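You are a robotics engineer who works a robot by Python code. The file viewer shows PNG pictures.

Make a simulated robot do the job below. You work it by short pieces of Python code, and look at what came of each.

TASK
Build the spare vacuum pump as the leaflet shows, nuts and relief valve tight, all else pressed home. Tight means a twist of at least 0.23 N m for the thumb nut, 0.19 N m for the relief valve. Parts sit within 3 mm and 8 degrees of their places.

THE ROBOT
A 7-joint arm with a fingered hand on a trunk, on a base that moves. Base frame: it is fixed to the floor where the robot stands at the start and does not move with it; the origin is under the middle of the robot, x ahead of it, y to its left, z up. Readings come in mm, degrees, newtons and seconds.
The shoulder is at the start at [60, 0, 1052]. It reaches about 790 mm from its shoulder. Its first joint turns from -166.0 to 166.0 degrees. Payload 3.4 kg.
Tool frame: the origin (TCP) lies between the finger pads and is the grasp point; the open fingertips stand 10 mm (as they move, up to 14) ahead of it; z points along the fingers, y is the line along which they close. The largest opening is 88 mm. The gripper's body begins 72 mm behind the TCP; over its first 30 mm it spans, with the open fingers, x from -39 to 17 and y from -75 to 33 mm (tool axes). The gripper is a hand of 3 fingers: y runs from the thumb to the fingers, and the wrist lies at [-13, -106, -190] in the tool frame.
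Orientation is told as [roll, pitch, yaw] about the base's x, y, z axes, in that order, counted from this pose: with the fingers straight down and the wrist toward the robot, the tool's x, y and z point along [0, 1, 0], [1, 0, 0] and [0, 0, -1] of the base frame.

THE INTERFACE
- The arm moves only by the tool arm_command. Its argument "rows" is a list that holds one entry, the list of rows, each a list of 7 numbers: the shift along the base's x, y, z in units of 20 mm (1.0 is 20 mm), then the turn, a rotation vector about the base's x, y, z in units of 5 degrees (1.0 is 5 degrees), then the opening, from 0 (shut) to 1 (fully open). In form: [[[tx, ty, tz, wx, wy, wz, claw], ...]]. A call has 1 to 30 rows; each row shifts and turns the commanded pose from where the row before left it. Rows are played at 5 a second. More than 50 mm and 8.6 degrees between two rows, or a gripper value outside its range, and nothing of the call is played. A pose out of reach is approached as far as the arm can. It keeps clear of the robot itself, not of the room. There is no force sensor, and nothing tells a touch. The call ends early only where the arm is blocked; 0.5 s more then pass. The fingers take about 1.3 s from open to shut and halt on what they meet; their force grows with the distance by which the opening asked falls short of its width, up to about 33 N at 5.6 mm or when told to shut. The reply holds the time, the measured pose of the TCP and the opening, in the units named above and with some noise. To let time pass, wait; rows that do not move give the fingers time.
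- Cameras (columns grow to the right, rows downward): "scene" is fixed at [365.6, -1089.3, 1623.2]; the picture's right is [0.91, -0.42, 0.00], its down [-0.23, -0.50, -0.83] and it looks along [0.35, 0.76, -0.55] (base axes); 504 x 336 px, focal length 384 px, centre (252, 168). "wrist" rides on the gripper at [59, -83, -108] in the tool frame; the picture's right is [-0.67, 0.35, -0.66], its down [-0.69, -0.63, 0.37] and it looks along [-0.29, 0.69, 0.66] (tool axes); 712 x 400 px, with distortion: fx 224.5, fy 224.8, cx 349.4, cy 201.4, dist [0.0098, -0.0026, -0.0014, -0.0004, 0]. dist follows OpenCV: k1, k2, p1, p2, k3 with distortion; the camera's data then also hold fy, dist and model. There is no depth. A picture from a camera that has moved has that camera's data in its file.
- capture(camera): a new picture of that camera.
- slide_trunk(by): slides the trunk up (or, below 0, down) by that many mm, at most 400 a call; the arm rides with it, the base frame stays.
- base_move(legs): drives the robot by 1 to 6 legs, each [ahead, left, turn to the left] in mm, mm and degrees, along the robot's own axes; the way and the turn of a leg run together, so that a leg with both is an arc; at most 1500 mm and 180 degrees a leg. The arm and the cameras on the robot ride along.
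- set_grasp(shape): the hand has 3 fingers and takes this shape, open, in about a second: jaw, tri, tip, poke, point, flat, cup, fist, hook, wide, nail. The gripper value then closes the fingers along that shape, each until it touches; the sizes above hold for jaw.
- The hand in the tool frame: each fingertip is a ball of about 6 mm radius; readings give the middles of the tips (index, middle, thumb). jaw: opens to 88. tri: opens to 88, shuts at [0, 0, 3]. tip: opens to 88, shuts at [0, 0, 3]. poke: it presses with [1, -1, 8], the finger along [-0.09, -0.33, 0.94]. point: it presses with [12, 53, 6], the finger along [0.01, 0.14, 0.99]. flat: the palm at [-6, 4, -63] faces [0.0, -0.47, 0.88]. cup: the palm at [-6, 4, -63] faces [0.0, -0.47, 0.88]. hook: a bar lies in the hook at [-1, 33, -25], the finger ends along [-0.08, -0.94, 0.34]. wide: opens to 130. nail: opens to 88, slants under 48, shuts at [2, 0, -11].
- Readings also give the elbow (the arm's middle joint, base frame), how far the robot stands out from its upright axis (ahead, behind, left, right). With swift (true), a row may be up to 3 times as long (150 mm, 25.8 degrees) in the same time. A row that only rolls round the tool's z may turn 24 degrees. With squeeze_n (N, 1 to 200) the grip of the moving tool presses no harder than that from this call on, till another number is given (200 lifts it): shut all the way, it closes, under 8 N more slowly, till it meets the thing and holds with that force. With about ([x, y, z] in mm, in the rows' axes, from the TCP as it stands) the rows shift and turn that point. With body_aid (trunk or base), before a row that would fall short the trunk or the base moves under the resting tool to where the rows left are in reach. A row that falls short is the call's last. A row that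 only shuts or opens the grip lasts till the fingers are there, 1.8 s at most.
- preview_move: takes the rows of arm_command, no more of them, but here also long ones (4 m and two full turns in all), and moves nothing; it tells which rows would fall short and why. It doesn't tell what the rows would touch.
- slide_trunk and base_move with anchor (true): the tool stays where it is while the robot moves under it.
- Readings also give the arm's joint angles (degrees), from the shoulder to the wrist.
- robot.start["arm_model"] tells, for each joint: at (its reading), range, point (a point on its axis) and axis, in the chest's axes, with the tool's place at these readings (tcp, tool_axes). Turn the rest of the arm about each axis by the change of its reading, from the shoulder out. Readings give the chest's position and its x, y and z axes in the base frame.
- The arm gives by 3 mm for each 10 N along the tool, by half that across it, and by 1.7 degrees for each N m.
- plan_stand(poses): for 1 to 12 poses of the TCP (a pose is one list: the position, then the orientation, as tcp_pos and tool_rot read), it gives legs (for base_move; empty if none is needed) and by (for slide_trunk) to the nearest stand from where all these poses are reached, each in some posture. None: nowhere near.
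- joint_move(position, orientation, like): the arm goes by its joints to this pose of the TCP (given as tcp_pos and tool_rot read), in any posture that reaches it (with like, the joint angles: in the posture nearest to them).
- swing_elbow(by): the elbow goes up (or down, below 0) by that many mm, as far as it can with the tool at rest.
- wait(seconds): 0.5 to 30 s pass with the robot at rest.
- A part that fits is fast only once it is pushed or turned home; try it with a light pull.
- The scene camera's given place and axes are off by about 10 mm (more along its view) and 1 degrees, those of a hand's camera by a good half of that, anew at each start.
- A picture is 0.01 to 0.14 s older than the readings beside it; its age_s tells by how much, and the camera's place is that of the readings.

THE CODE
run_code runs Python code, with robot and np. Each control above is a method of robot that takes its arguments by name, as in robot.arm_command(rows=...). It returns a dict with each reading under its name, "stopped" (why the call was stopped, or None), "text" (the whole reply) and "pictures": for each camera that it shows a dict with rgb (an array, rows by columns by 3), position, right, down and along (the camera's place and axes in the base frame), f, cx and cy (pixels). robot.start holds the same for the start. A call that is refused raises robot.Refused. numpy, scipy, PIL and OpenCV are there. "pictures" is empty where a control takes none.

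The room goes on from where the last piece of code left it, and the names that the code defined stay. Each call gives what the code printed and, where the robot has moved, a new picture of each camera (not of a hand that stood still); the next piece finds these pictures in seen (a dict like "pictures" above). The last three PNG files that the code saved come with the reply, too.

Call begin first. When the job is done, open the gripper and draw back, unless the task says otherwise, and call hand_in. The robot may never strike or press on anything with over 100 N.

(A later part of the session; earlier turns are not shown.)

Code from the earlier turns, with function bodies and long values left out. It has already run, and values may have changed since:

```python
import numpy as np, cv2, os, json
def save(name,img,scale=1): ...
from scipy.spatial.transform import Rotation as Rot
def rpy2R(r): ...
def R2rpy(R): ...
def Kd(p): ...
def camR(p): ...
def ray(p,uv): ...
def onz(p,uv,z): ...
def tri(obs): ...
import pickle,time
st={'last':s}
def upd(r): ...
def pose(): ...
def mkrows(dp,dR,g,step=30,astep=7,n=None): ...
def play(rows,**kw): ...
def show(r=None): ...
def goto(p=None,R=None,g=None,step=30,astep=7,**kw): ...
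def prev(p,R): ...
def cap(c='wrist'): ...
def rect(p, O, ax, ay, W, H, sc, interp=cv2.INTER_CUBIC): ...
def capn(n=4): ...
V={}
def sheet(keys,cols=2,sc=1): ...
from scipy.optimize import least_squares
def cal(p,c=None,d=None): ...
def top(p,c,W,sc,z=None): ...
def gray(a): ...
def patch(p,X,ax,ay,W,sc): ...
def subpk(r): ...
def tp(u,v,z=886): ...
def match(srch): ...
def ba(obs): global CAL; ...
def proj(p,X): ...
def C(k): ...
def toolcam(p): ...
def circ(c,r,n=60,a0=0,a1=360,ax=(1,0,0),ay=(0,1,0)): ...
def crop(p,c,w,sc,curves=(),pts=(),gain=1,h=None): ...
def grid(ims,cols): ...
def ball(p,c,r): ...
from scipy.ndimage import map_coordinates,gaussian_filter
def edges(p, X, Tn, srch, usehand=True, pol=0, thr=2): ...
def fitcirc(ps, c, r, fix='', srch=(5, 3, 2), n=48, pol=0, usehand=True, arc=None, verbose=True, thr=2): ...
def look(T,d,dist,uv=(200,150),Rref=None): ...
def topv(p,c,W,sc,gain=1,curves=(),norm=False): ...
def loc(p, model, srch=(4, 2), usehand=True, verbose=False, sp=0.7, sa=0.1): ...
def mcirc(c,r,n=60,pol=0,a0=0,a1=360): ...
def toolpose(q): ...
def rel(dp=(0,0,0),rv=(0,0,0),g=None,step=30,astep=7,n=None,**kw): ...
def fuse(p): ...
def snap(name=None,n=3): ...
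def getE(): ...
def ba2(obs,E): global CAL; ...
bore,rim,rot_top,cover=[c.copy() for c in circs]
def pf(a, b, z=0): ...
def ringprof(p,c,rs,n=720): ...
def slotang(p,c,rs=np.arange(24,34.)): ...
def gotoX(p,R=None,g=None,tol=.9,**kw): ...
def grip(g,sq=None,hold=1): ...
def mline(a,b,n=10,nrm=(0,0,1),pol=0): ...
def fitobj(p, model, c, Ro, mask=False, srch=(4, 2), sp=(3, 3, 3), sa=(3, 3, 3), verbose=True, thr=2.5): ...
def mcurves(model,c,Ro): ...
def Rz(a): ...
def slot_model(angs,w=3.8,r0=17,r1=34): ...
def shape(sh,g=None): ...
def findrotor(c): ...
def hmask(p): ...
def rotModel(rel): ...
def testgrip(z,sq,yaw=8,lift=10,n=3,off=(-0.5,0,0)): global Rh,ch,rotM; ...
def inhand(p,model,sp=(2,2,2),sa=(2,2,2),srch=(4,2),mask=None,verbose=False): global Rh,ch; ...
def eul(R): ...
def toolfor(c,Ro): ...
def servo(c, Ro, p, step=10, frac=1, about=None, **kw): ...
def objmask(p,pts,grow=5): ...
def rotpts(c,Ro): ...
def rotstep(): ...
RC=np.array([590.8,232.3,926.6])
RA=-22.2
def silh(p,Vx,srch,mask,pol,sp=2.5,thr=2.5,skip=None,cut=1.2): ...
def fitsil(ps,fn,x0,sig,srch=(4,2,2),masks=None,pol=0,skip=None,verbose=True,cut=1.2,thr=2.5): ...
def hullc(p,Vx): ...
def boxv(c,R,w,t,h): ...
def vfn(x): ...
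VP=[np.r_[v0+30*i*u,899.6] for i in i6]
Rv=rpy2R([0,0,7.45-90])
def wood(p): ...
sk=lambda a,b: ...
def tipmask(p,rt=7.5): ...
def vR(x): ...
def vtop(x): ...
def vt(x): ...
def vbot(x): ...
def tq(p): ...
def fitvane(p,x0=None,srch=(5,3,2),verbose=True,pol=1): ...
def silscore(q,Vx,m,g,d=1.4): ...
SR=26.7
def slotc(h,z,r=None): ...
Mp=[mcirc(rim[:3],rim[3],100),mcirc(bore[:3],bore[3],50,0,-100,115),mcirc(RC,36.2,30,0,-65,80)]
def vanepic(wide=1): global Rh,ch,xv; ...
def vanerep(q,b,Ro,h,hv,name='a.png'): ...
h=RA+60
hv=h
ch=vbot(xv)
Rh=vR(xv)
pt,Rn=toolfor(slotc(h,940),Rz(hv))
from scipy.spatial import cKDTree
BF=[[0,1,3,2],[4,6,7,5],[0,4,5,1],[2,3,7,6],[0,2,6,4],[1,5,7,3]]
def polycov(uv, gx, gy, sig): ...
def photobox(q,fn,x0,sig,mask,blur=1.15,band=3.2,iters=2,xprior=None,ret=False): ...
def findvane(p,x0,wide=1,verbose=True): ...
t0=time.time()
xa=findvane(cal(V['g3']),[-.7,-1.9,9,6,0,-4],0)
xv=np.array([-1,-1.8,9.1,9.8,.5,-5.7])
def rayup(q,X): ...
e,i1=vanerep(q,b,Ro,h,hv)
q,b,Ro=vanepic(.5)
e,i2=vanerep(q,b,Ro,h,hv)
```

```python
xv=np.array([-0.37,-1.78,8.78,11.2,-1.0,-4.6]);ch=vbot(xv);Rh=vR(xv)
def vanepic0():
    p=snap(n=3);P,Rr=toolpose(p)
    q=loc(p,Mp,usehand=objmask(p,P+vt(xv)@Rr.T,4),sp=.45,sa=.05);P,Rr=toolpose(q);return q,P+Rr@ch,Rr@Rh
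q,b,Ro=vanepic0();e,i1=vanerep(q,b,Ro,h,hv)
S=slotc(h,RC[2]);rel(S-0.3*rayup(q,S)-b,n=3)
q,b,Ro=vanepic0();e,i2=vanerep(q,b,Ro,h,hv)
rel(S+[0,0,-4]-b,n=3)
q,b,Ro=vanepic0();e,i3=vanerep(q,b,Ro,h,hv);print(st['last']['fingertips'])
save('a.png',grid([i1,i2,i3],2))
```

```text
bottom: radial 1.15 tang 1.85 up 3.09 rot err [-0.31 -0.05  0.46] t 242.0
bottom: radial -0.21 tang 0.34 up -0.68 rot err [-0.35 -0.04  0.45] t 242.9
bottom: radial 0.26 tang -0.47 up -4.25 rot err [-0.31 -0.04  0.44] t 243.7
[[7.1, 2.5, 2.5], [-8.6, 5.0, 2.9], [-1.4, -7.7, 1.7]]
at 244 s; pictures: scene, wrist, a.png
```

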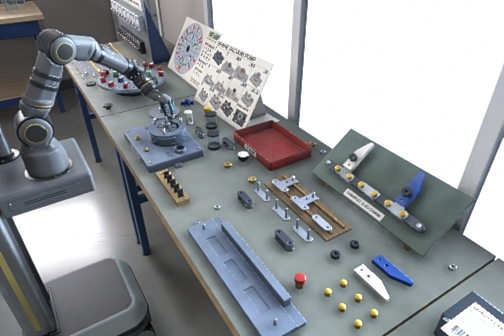

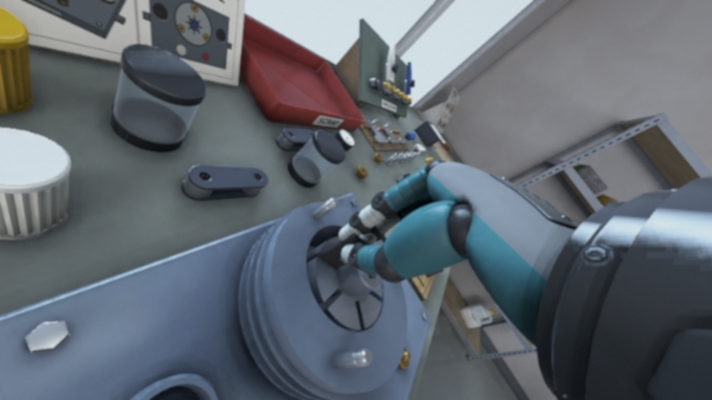

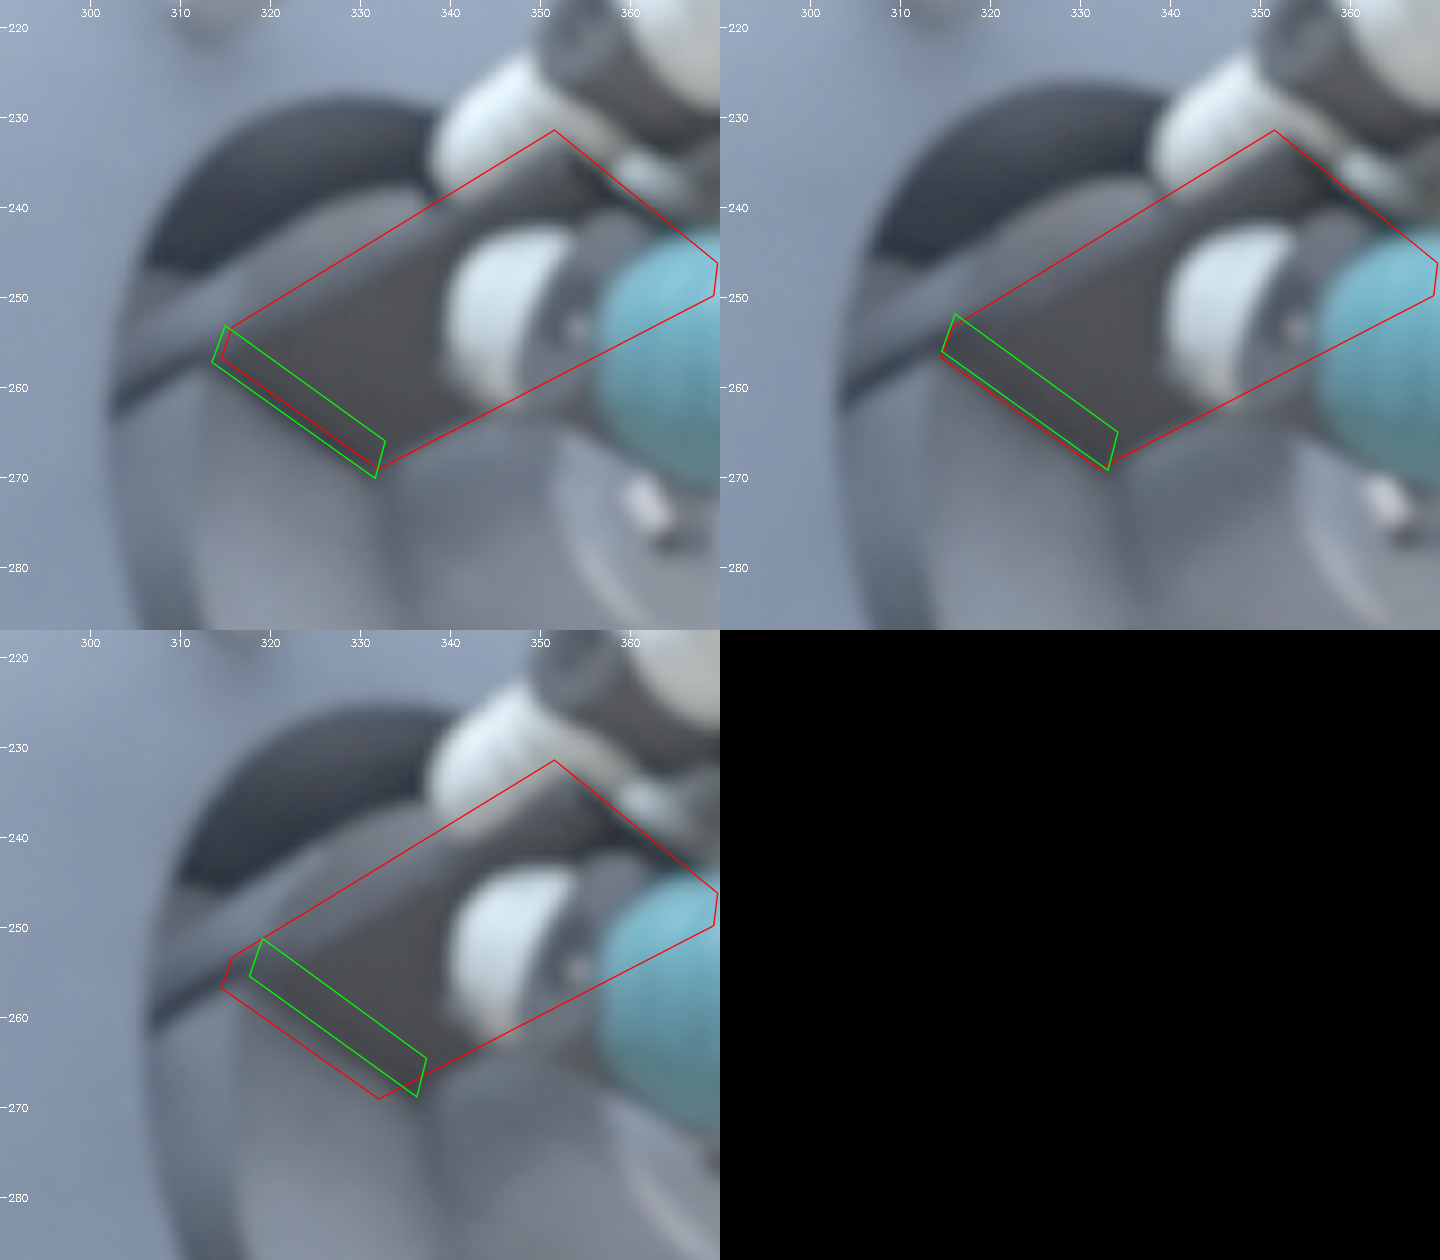

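```python
rel([0,0,-11],step=3);show();print(st['last']['fingertips'])
q,b,Ro=vanepic0();e,i1=vanerep(q,b,Ro,h,hv)
grip(.12,hold=1);rel([0,0,35],step=12)
q,b,Ro=vanepic0();e,i2=vanerep(q,b,Ro,h,hv)
save('a.png',grid([i1,crop(q,RC,120,6,gain=1.5)],2))
```

```text
t 245.0 tcp [613.1, 247.0, 945.6] rot [1.5, -11.5, -56.5] w 0.0 j [-0.2, 24.3, 22.0, 105.9, -66.2, 65.9, 122.6] stop None
[[7.1, 2.5, 2.5], [-8.6, 5.0, 2.9], [-1.1, -7.6, 2.5]]
bottom: radial 0.33 tang -0.49 up -15.27 rot err [-0.31 -0.03  0.42] t 245.0
grip 9.5 [[6.7, 10.6, 4.0], [-7.3, 10.5, 1.5], [0.1, -11.7, 2.8]] [613.3, 246.5, 945.4]
bottom: radial 0.93 tang -0.01 up 19.96 rot err [-0.33 -0.05  0.47] t 247.4
at 247 s; pictures: scene, wrist, a.png
```

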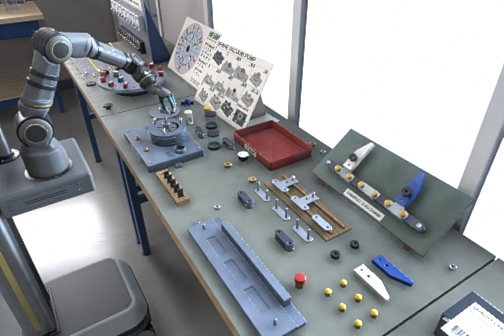

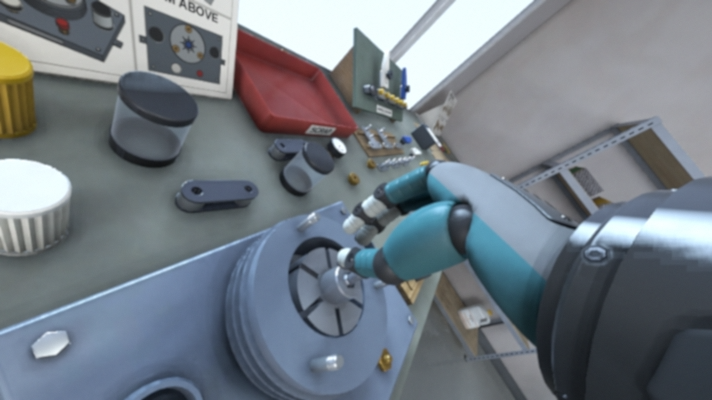

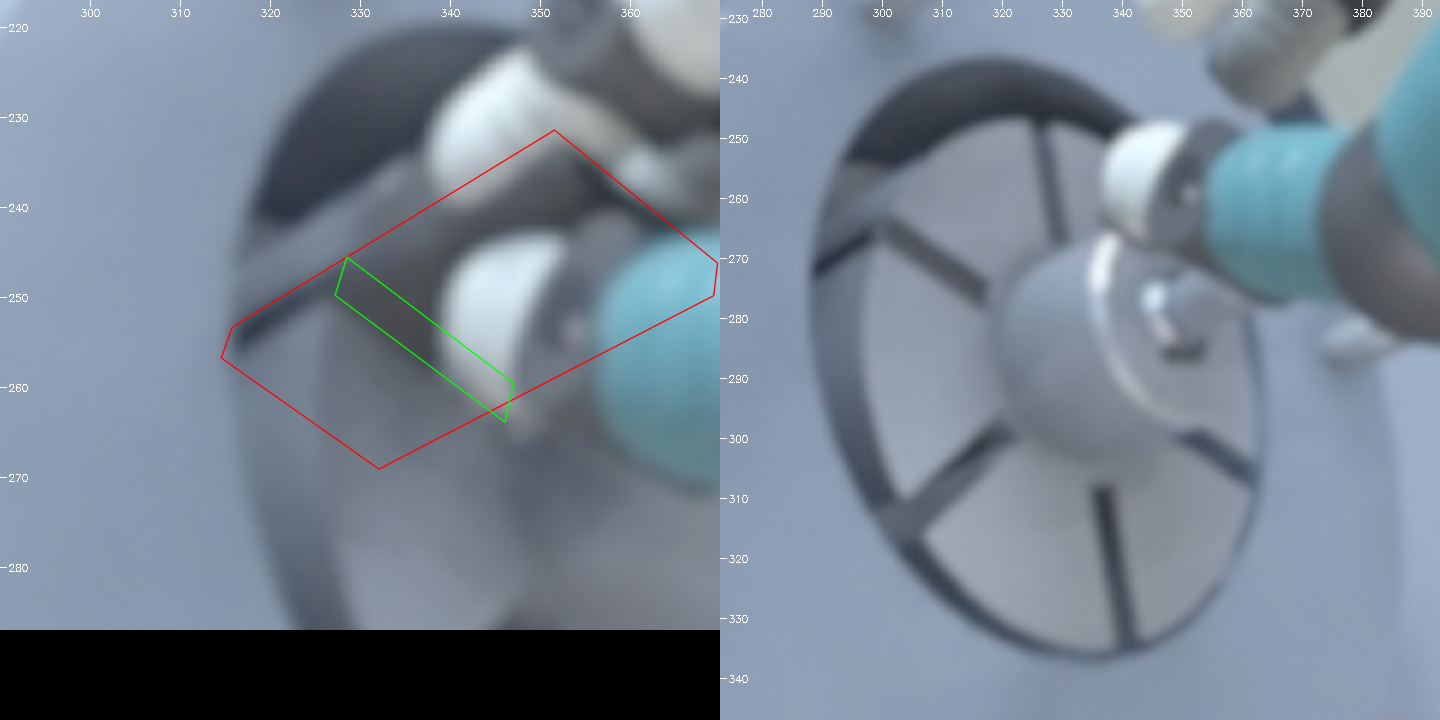

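```python
def pickvane(i,yaw):
    global xv,ch,Rh
    P=pose()[0];goto([P[0],P[1],max(P[2],1005)]);grip(.17,7,hold=0)
    pg=VP[i]+[0,0,-5]-Rv@[-.3,0,0]
    goto([pg[0],pg[1],985],Rv);gotoX(pg+[0,0,18],Rv,step=15);p=snap()
    x=fitsil([wood(p)],vfn,[*VP[i],7.45,18,3.3,871,0,0],[1.5,1.5,.01,0,0,0,0,0,0],srch=(3,2),pol=1,skip=sk)
    P,Rr=toolpose(p);d=x[:3]+[0,0,-5]-Rr@[-.3,-1.0,0]-P;print('d',d)
    if np.linalg.norm(d[:2])>4:raise Exception('off')
    rel(d,step=6);grip(0,7,hold=2);rel([0,0,20],step=5);rel([0,0,35],step=15)
    goto([620,-10,955],[0,0,min(yaw,8)]);upd(robot.wait(seconds=2));p=snap(n=4)
    xv=fitvane(p,[-.5,-1.9,8.8,7,0,-3],verbose=False);xv=findvane(p,xv,1);ch=vbot(xv);Rh=vR(xv);q=tq(p)
    return crop(q,(338,248),80,9,[hullc(q,vt(xv))],gain=1.4,h=70)
def hover(h,hv):
    pt,Rn=toolfor(slotc(h,990),Rz(hv));goto(pose()[0]+[0,0,72]);goto(pt,Rn)
    pt,Rn=toolfor(slotc(h,941),Rz(hv));show(goto(pt,Rn,step=12));upd(robot.wait(seconds=1))
    q,b,Ro=vanepic();e,i1=vanerep(q,b,Ro,h,hv,None)
    servo(slotc(h,RC[2]+8.5),Rz(hv),q,step=4)
    q,b,Ro=vanepic(.5);e,i2=vanerep(q,b,Ro,h,hv,None)
    return q,b,Ro,[i1,i2]
h=RA+120;hv=h
i0=pickvane(1,hv-90);q,b,Ro,ims=hover(h,hv);save('a.png',grid([i0]+ims,2))
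```

```text
grip 13.2 [[7.0, 13.0, 4.0], [-6.7, 12.5, 4.6], [-1.2, -14.1, 2.7]] [613.1, 249.2, 1004.8]
  fit [523.75 -13.04 899.6    7.45  18.     3.3  871.     0.     0.  ] n 12 inl 7 med 0.45
d [  2.59  -1.41 -18.71]
grip 0.1 [[7.0, 3.3, 3.4], [-8.0, 6.3, 2.4], [-0.9, -6.4, 1.2]] [525.1, -15.2, 894.1]
  vane [-3.01 -1.57  9.15 10.88  2.83 15.48] score 0.34 bot [-0.75 -7.05 32.87]
t 270.5 tcp [586.6, 262.1, 975.1] rot [-4.2, -10.1, 23.8] w 0.0 j [80.4, -1.4, 78.4, 129.4, 68.6, 11.4, -81.9] stop None
  vane [-2.84 -1.19  8.64  4.83  1.43 38.81] score 0.57 bot [-1.27 -3.35 33.85]
  loc [-0.59 -0.    0.31 -0.03  0.   -0.01] n 101 inl 88 med 0.2
bottom: radial -0.40 tang -3.92 up 13.28 rot err [ -6.38  -2.06 -23.17] t 271.5
  vane [-2.55 -1.32  8.71  6.49  0.41 40.6 ] score 0.52 bot [-1.16 -4.45 33.7 ]
  loc [ 0.69 -0.13  0.12 -0.   -0.02 -0.  ] n 102 inl 94 med 0.14
bottom: radial -0.96 tang 0.34 up 8.45 rot err [ 1.14  1.71 -1.94] t 273.9
at 274 s; pictures: scene, wrist, a.png
```

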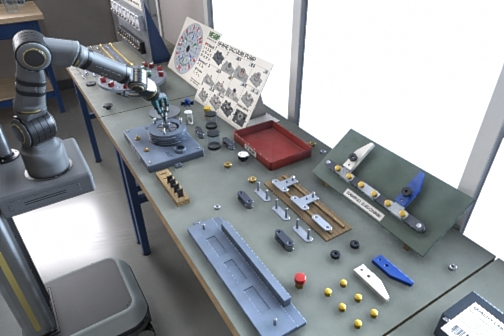

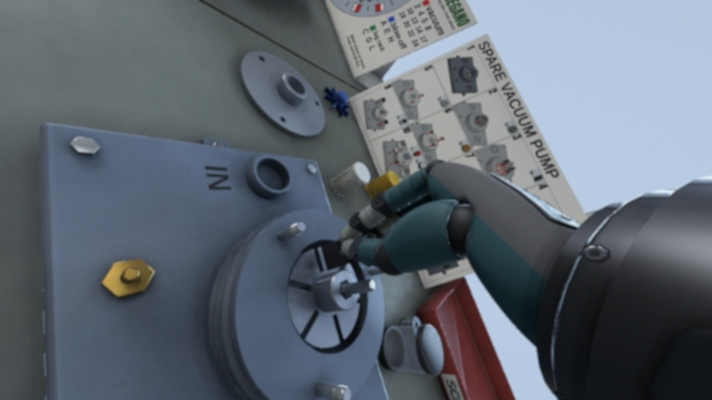

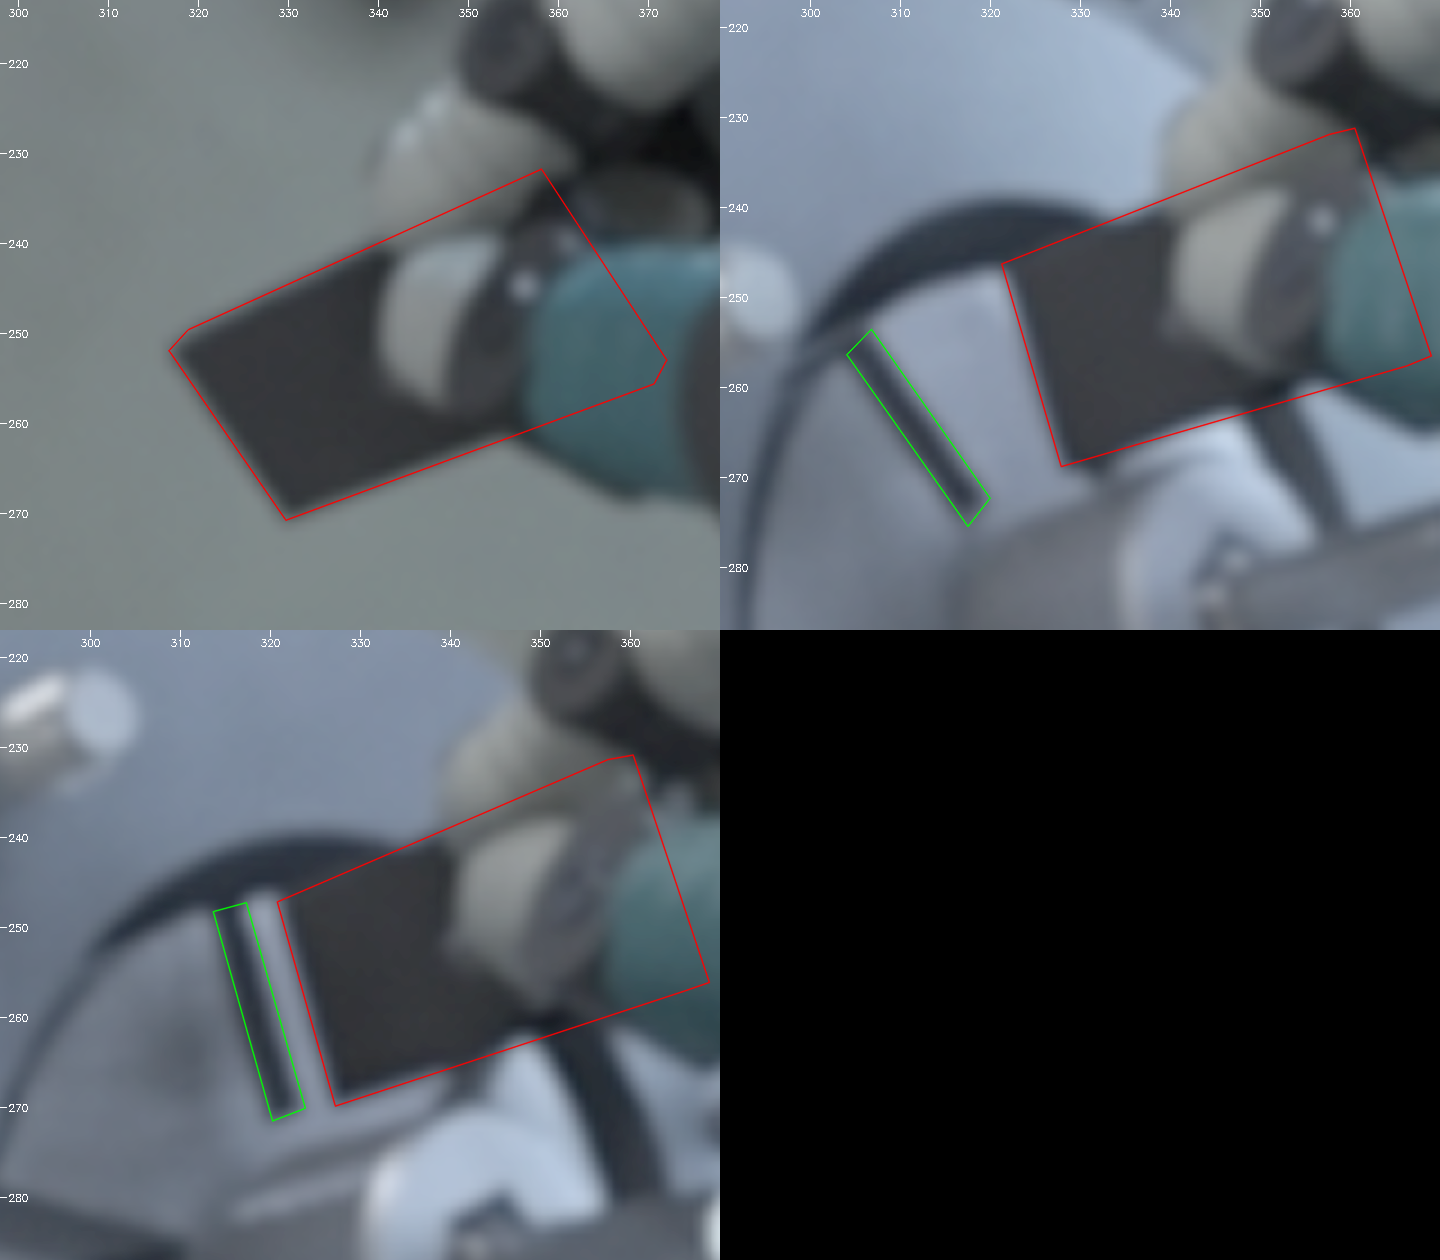

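```python
def enter(q,h,hv,z0=4,z1=-.5):
    S=slotc(h,RC[2]);ims=[]
    servo(S+z0*rayup(q,S),Rz(hv),q,step=3)
    q,b,Ro=vanepic0();e,im=vanerep(q,b,Ro,h,hv,None);ims.append(im)
    rel(S+z1*rayup(q,S)-b,n=4)
    q,b,Ro=vanepic0();e,im=vanerep(q,b,Ro,h,hv,None);ims.append(im)
    rel(S+[0,0,-4.5]-b,n=3)
    q,b,Ro=vanepic0();e,im=vanerep(q,b,Ro,h,hv,None);ims.append(im);print(st['last']['fingertips'])
    return q,b,ims
print(st['last']['fingertips'])
q,b,ims=enter(q,h,hv);save('a.png',grid(ims,2))
```

```text
[[7.5, 1.5, 3.0], [-8.4, 4.9, 2.6], [1.0, -4.3, 1.8]]
bottom: radial 0.10 tang 2.80 up 4.17 rot err [ 0.06 -0.03  0.14] t 275.3
bottom: radial 0.46 tang 1.13 up -1.16 rot err [-0.01 -0.12  0.23] t 276.6
bottom: radial -0.39 tang -0.71 up -4.29 rot err [ 0.03 -0.1   0.23] t 277.6
[[6.5, 0.8, 2.9], [-6.8, 4.8, 3.3], [0.2, -4.2, 1.9]]
at 278 s; pictures: scene, wrist, a.png
```

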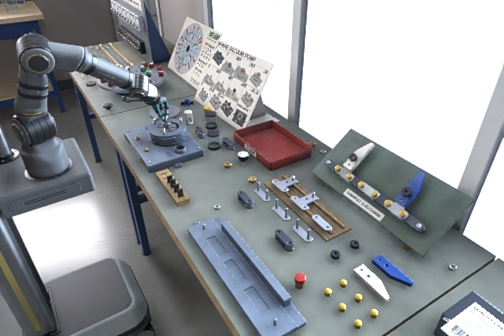

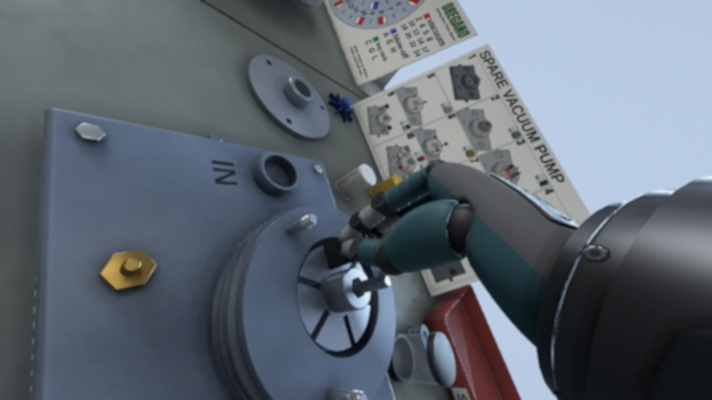

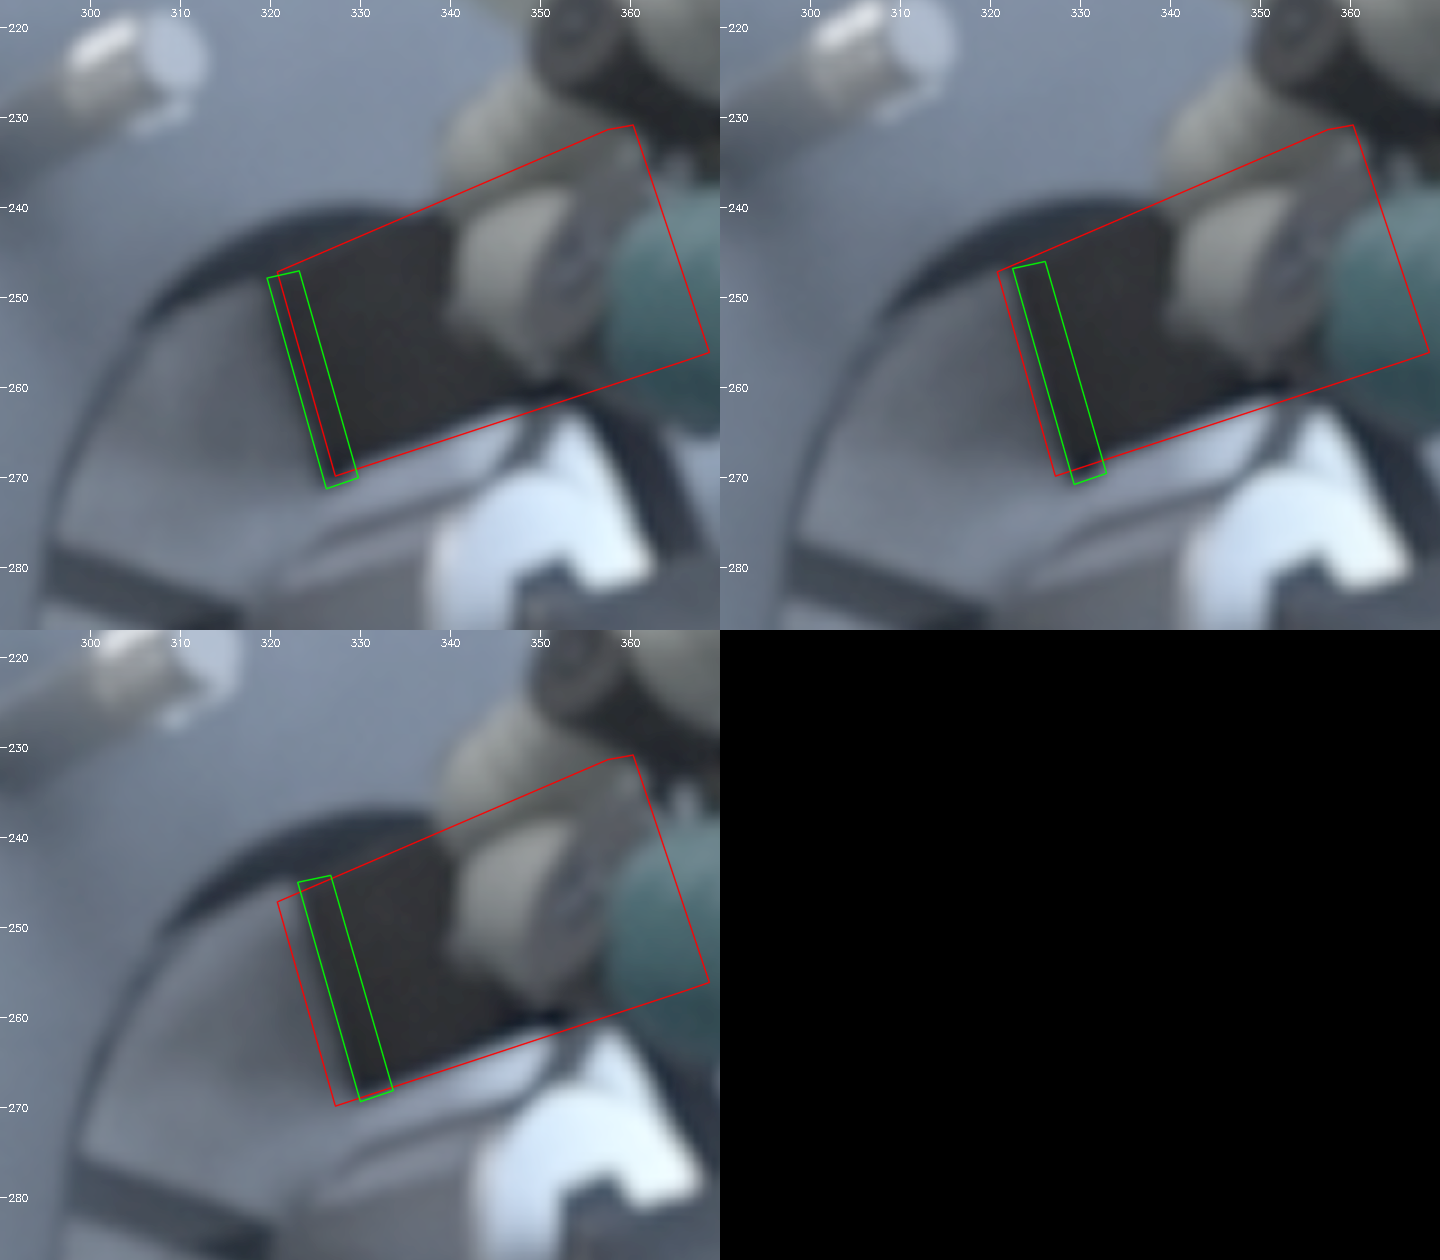

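```python
z0=pose()[0][2];rel([0,0,-8],step=2);show();print(z0,st['last']['fingertips'])
q,b,Ro=vanepic0();e,i1=vanerep(q,b,Ro,h,hv,None)
save('a.png',grid([crop(q,(348,245),80,9,gain=2.2,h=70),i1],2))
```

```text
t 278.8 tcp [585.8, 261.6, 948.0] rot [-2.6, -5.8, 48.9] w 0.0 j [66.3, 20.6, 62.4, 119.6, 32.7, 23.5, -79.1] stop None
956.7 [[6.5, 0.8, 2.9], [-7.5, 3.7, 2.9], [1.0, -4.9, 2.0]]
bottom: radial 0.06 tang -0.03 up -11.97 rot err [0.01 0.01 0.27] t 278.8
at 279 s; pictures: scene, wrist, a.png
```

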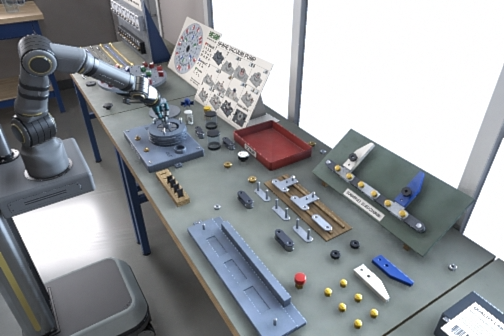

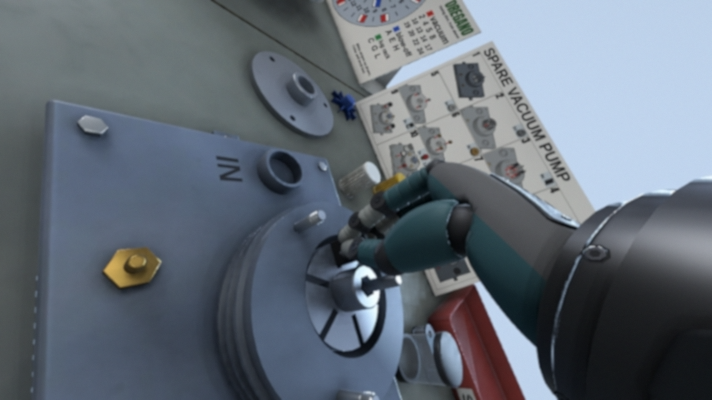

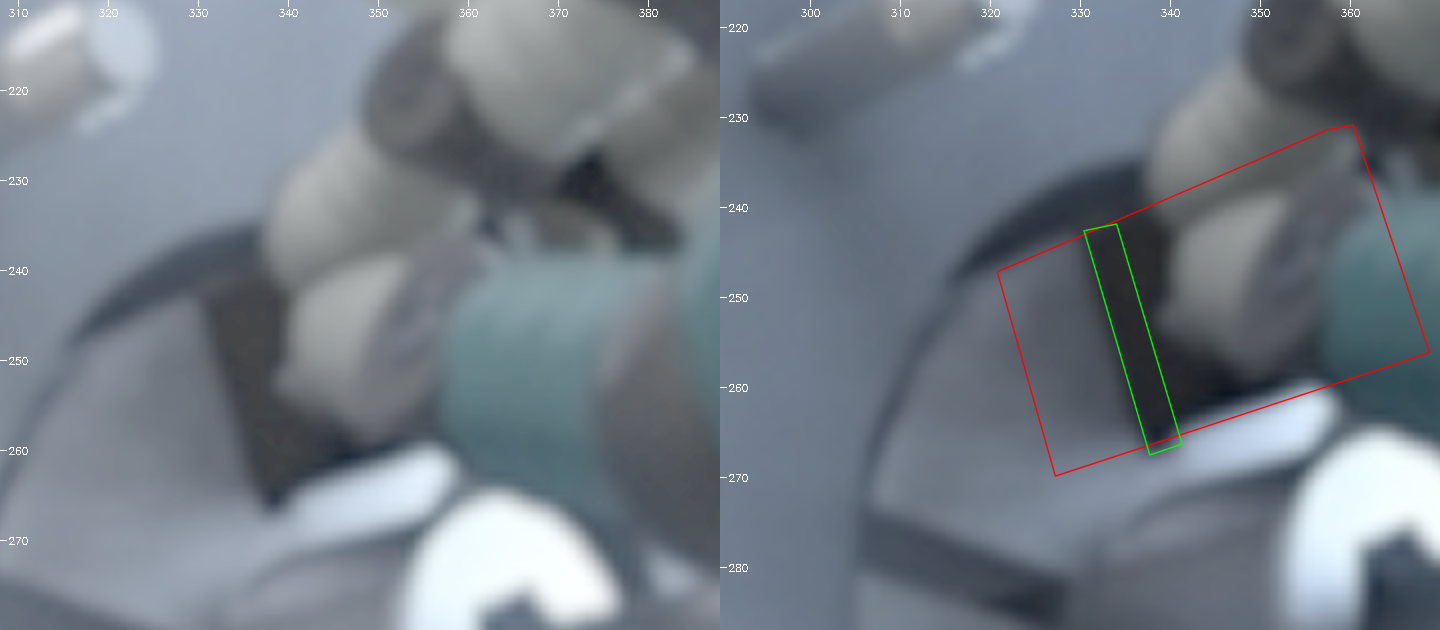

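```python
def letgo():
    grip(.13,hold=1);rel([0,0,40],step=12);p=snap();return crop(p,RC,120,5.2,gain=1.6)
i9=letgo()
for v in VP:v[0]+=.4
def pickvane(i,yaw):
    global xv,ch,Rh
    P=pose()[0];goto([P[0],P[1],max(P[2],1005)]);grip(.17,7,hold=0)
    pg=VP[i]+[0,0,-5]-Rv@[-.4,-1.0,0]
    goto([pg[0],pg[1],985],Rv);gotoX(pg+[0,0,18],Rv,step=15);gotoX(pg,Rv,step=6,tol=.7);print(pose()[0]-pg)
    grip(0,7,hold=2);rel([0,0,20],step=5);rel([0,0,35],step=15)
    goto([620,-10,955],[0,0,min(yaw,8)]);upd(robot.wait(seconds=2));p=snap(n=4)
    xv=fitvane(p,[-.5,-1.9,8.8,7,0,-3],verbose=False);xv=findvane(p,xv,1);ch=vbot(xv);Rh=vR(xv);q=tq(p)
    return crop(q,(338,248),80,9,[hullc(q,vt(xv))],gain=1.4,h=70)
h=RA+180;hv=h
i0=pickvane(2,hv-90);q,b,Ro,ims=hover(h,hv);save('a.png',grid([i9,i0]+ims,2))
```

```text
grip 13.6 [[7.2, 12.8, 2.9], [-8.9, 12.0, 3.6], [0.0, -11.1, 2.2]] [588.3, 262.4, 948.5]
grip 15.5 [[7.7, 12.7, 2.7], [-8.2, 13.6, 2.8], [-0.5, -14.4, 2.4]] [586.3, 263.0, 1005.5]
[2.33 0.06 1.9 ]
grip 1.3 [[7.1, 5.5, 2.6], [-8.0, 5.2, 3.1], [-0.3, -7.2, 1.9]] [529.2, -46.2, 894.4]
  vane [-3.03 -1.39  8.    6.62  4.04  4.52] score 0.18 bot [-0.67 -4.94 34.31]
t 305.7 tcp [562.8, 244.9, 977.2] rot [-4.3, -6.6, 72.7] w 1.5 j [131.8, -32.3, 103.5, 113.3, 78.8, 79.7, -124.2] stop None
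  vane [-3.62 -1.27  8.24  5.7   2.64  7.13] score 0.52 bot [-1.99 -4.29 34.17]
  loc [-0.54 -0.21 -0.48 -0.01  0.02 -0.  ] n 120 inl 111 med 0.13
bottom: radial 0.25 tang -0.90 up 15.43 rot err [-1.2   1.14 -2.52] t 306.7
  vane [-3.97 -1.28  8.21  4.79  2.57  8.64] score 0.51 bot [-2.37 -3.78 34.25]
  loc [ 0.56  0.1   0.12 -0.01 -0.02 -0.01] n 118 inl 113 med 0.13
bottom: radial -0.78 tang 0.52 up 8.56 rot err [-0.86  0.12 -1.61] t 307.5
at 308 s; pictures: scene, wrist, a.png
```

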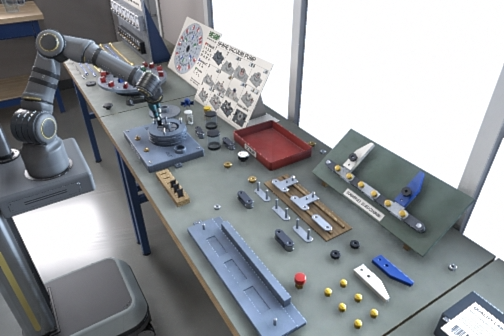

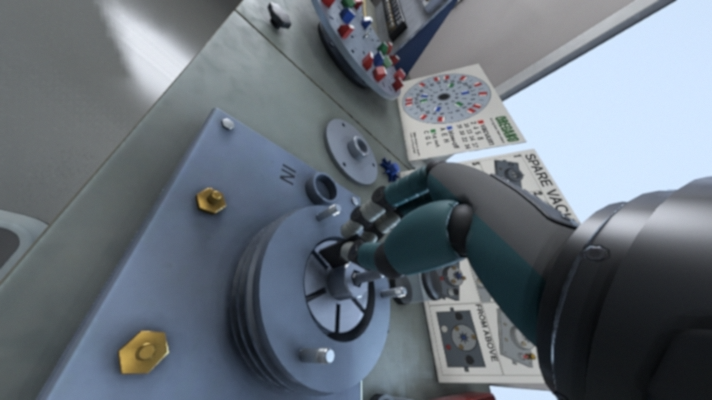

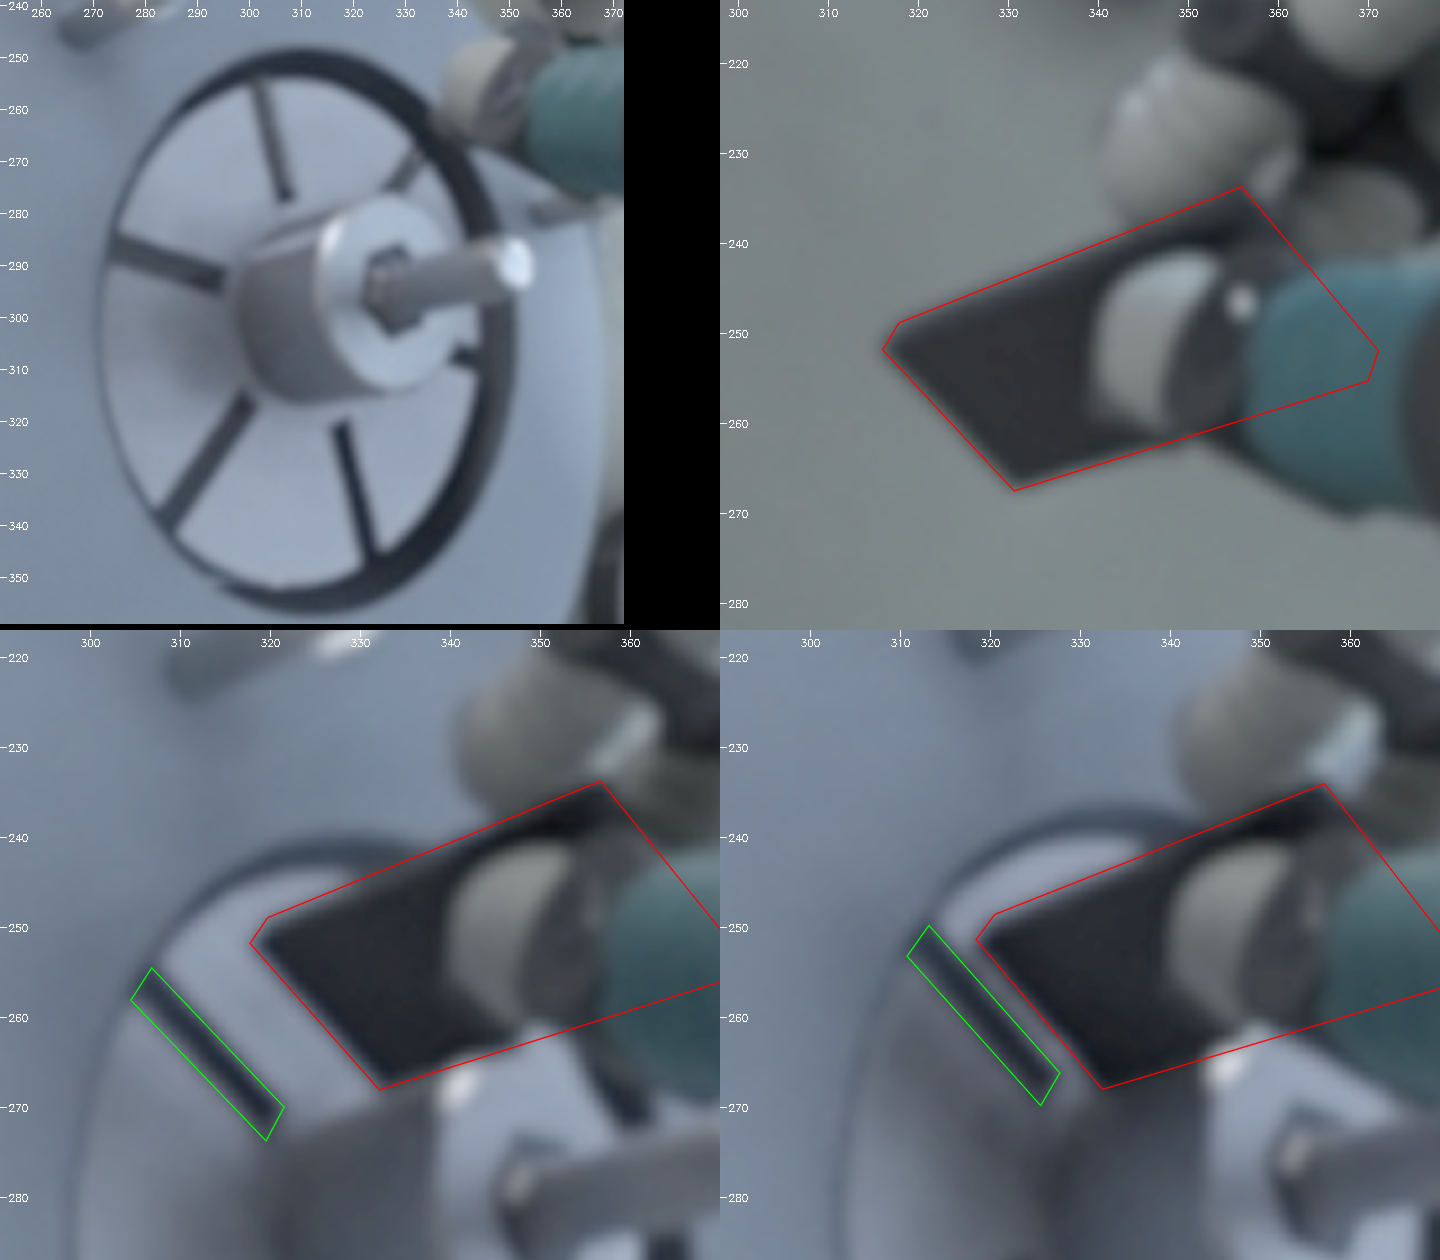

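```python
q,b,ims=enter(q,h,hv)
z0=pose()[0][2];rel([0,0,-8],step=2);show();print(z0,st['last']['fingertips'],st['last']['elbow'])
q,b,Ro=vanepic0();e,i1=vanerep(q,b,Ro,h,hv,None);save('a.png',grid(ims+[i1],2))
```

```text
bottom: radial 2.06 tang 2.62 up 3.86 rot err [-0.14  0.1  -0.21] t 308.3
bottom: radial 0.26 tang -0.41 up -0.77 rot err [-0.15  0.09 -0.07] t 309.4
bottom: radial -0.08 tang 0.65 up -5.04 rot err [-0.09 -0.1  -0.13] t 310.6
[[6.9, 6.2, 2.8], [-8.2, 5.0, 2.9], [-1.0, -6.9, 1.9]]
t 311.7 tcp [561.7, 244.3, 947.6] rot [-3.0, -4.6, 76.5] w 1.0 j [137.2, -37.1, 109.0, 111.3, 79.4, 81.7, -128.0] stop None
956.7 [[6.9, 6.2, 2.8], [-8.2, 5.0, 2.9], [0.0, -6.7, 1.8]] [301.8, 281.4, 1254.7]
bottom: radial -0.15 tang 0.60 up -12.96 rot err [-0.06  0.05 -0.09] t 311.7
at 312 s; pictures: scene, wrist, a.png
```

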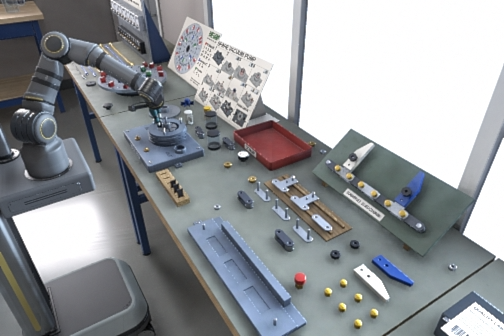

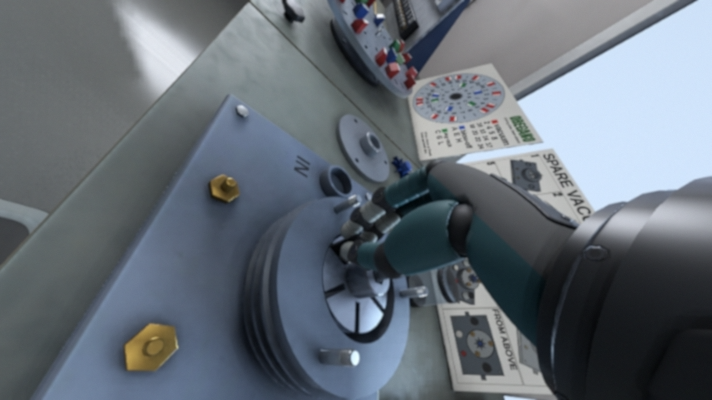

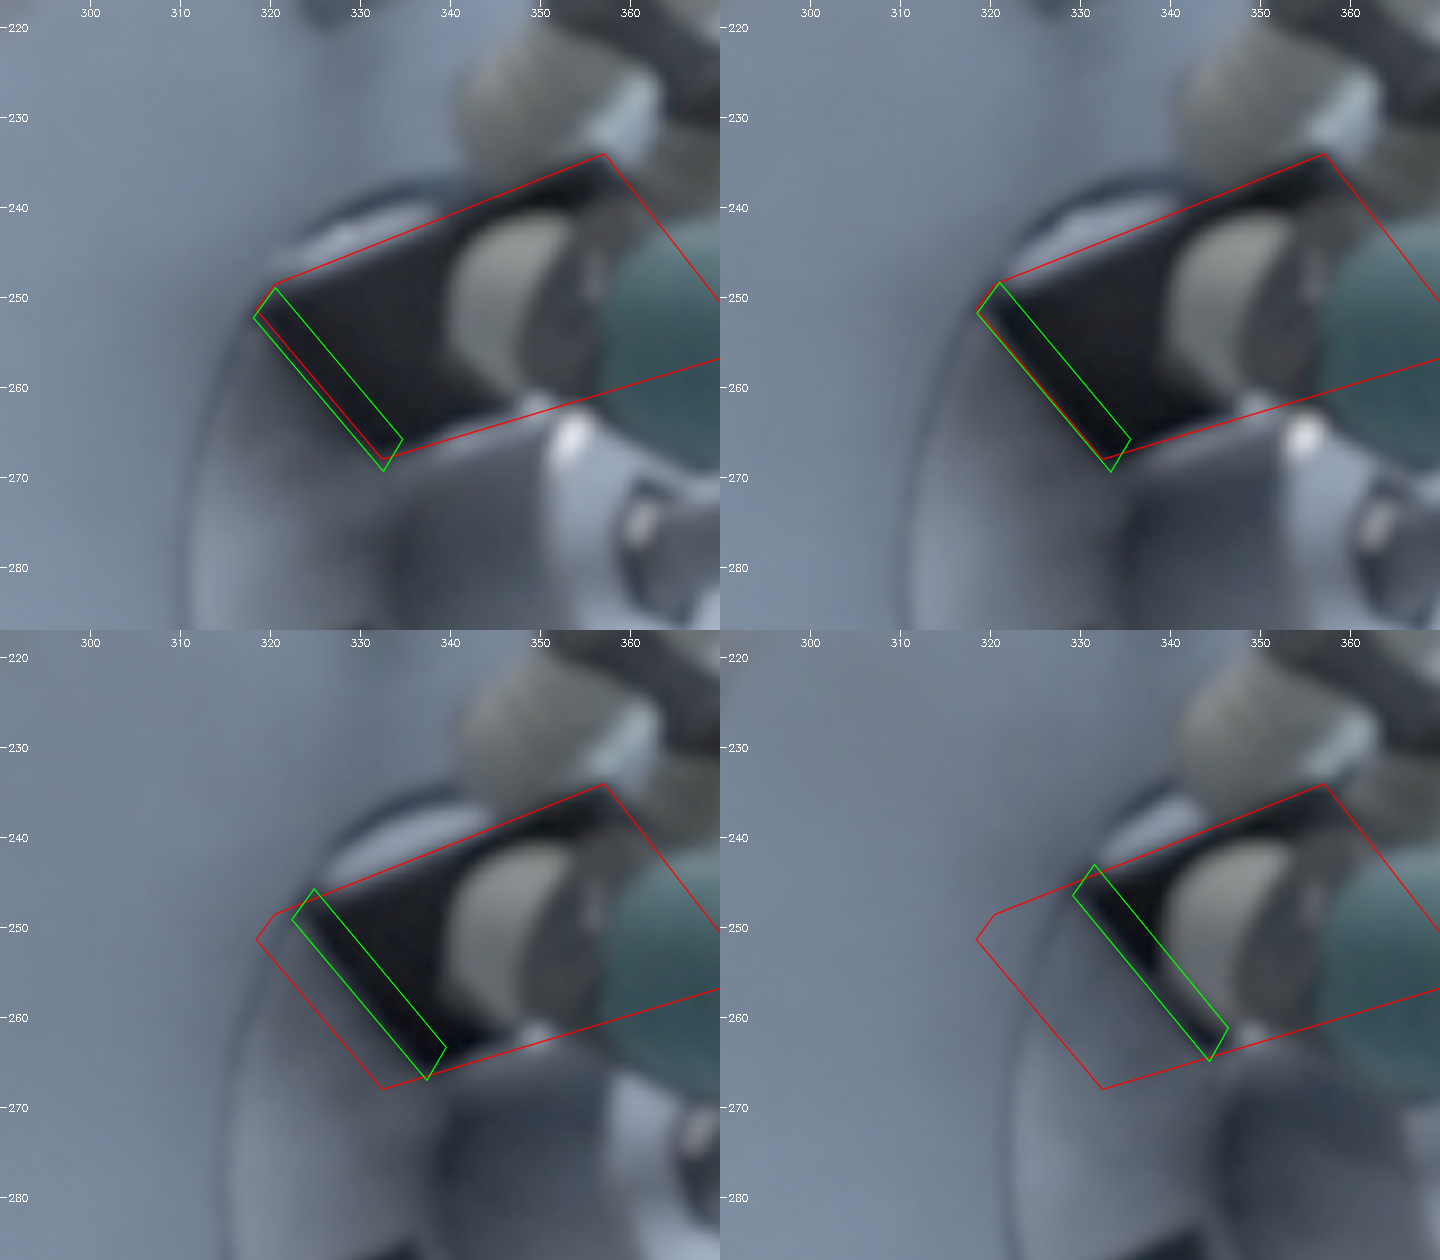

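```python
i9=letgo()
def gotoX(p,R=None,g=None,tol=.8,n=4,**kw):
    r=goto(p,R,g,**kw);p=np.array(p,float)
    Rt=pose()[1] if R is None else (rpy2R(R) if np.ndim(R)==1 else R)
    for i in range(n):
        P,Rc=pose();e=np.linalg.norm(P-p)
        if r['stopped'] or e>8 or (e<tol and np.degrees(Rot.from_matrix(Rt@Rc.T).magnitude())<.25):break
        r=play(mkrows((p-P)*(1 if e>1.5 else .8),Rt@Rc.T,st['g'],n=1)+[[0,0,0,0,0,0,st['g']]])
    return r
def natural(p=None,r=None,like=(10,10,0,110,0,35,0)):
    P,Rc=pose();p=P if p is None else p;r=R2rpy(Rc) if r is None else r
    rr=upd(robot.joint_move(position=[float(v) for v in p],orientation=[float(v) for v in r],like=[float(v) for v in like]));show();return rr
goto([580,200,1080],[0,0,20]);natural([580,100,1080],[0,0,0])
h=RA+240;hv=h-180
i0=pickvane(3,hv-90);q,b,Ro,ims=hover(h,hv);save('a.png',grid([i9,i0]+ims,2))
```

```text
grip 10.6 [[7.6, 12.4, 3.7], [-7.5, 11.7, 3.1], [-0.4, -12.5, 3.0]] [561.7, 244.1, 947.4]
t 319.9 tcp [579.8, 99.0, 1079.4] rot [-0.1, 0.1, 0.2] w 11.0 j [11.2, -5.4, -12.0, 109.8, 12.6, 40.4, -22.7] stop None
grip 14.0 [[7.2, 14.1, 4.4], [-8.0, 13.2, 2.7], [0.4, -14.5, 3.2]] [579.8, 99.2, 1079.6]
[ 0.14  0.4  -0.2 ]
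grip 0.0 [[6.7, 3.4, 4.7], [-6.6, 5.1, 4.7], [0.2, -7.3, 2.7]] [528.7, -75.7, 893.2]
  vane [ 1.48 -1.94  8.34  7.35  1.55 -7.21] score 0.36 bot [ 2.07 -5.98 34.  ]
t 343.9 tcp [567.1, 214.5, 975.3] rot [-0.9, -7.5, -59.4] w 0.0 j [-4.3, 11.3, 12.9, 113.9, -54.1, 64.0, 113.1] stop None
  vane [ 1.8  -1.76  8.38  8.7   0.35 -5.48] score 0.43 bot [ 1.76 -6.49 33.86]
  loc [ 0.38  0.57  0.21  0.01 -0.02  0.01] n 154 inl 124 med 0.15
bottom: radial 0.47 tang -2.63 up 14.70 rot err [ 1.37  0.78 -1.89] t 344.9
  vane [ 1.78 -1.79  8.38  8.33  0.41 -3.74] score 0.53 bot [ 1.86 -6.32 33.89]
  loc [ 0.16  0.82 -0.16  0.02 -0.    0.01] n 156 inl 125 med 0.16
bottom: radial 0.88 tang -0.04 up 6.96 rot err [-0.43  0.26 -1.7 ] t 345.9
at 346 s; pictures: scene, wrist, a.png
```

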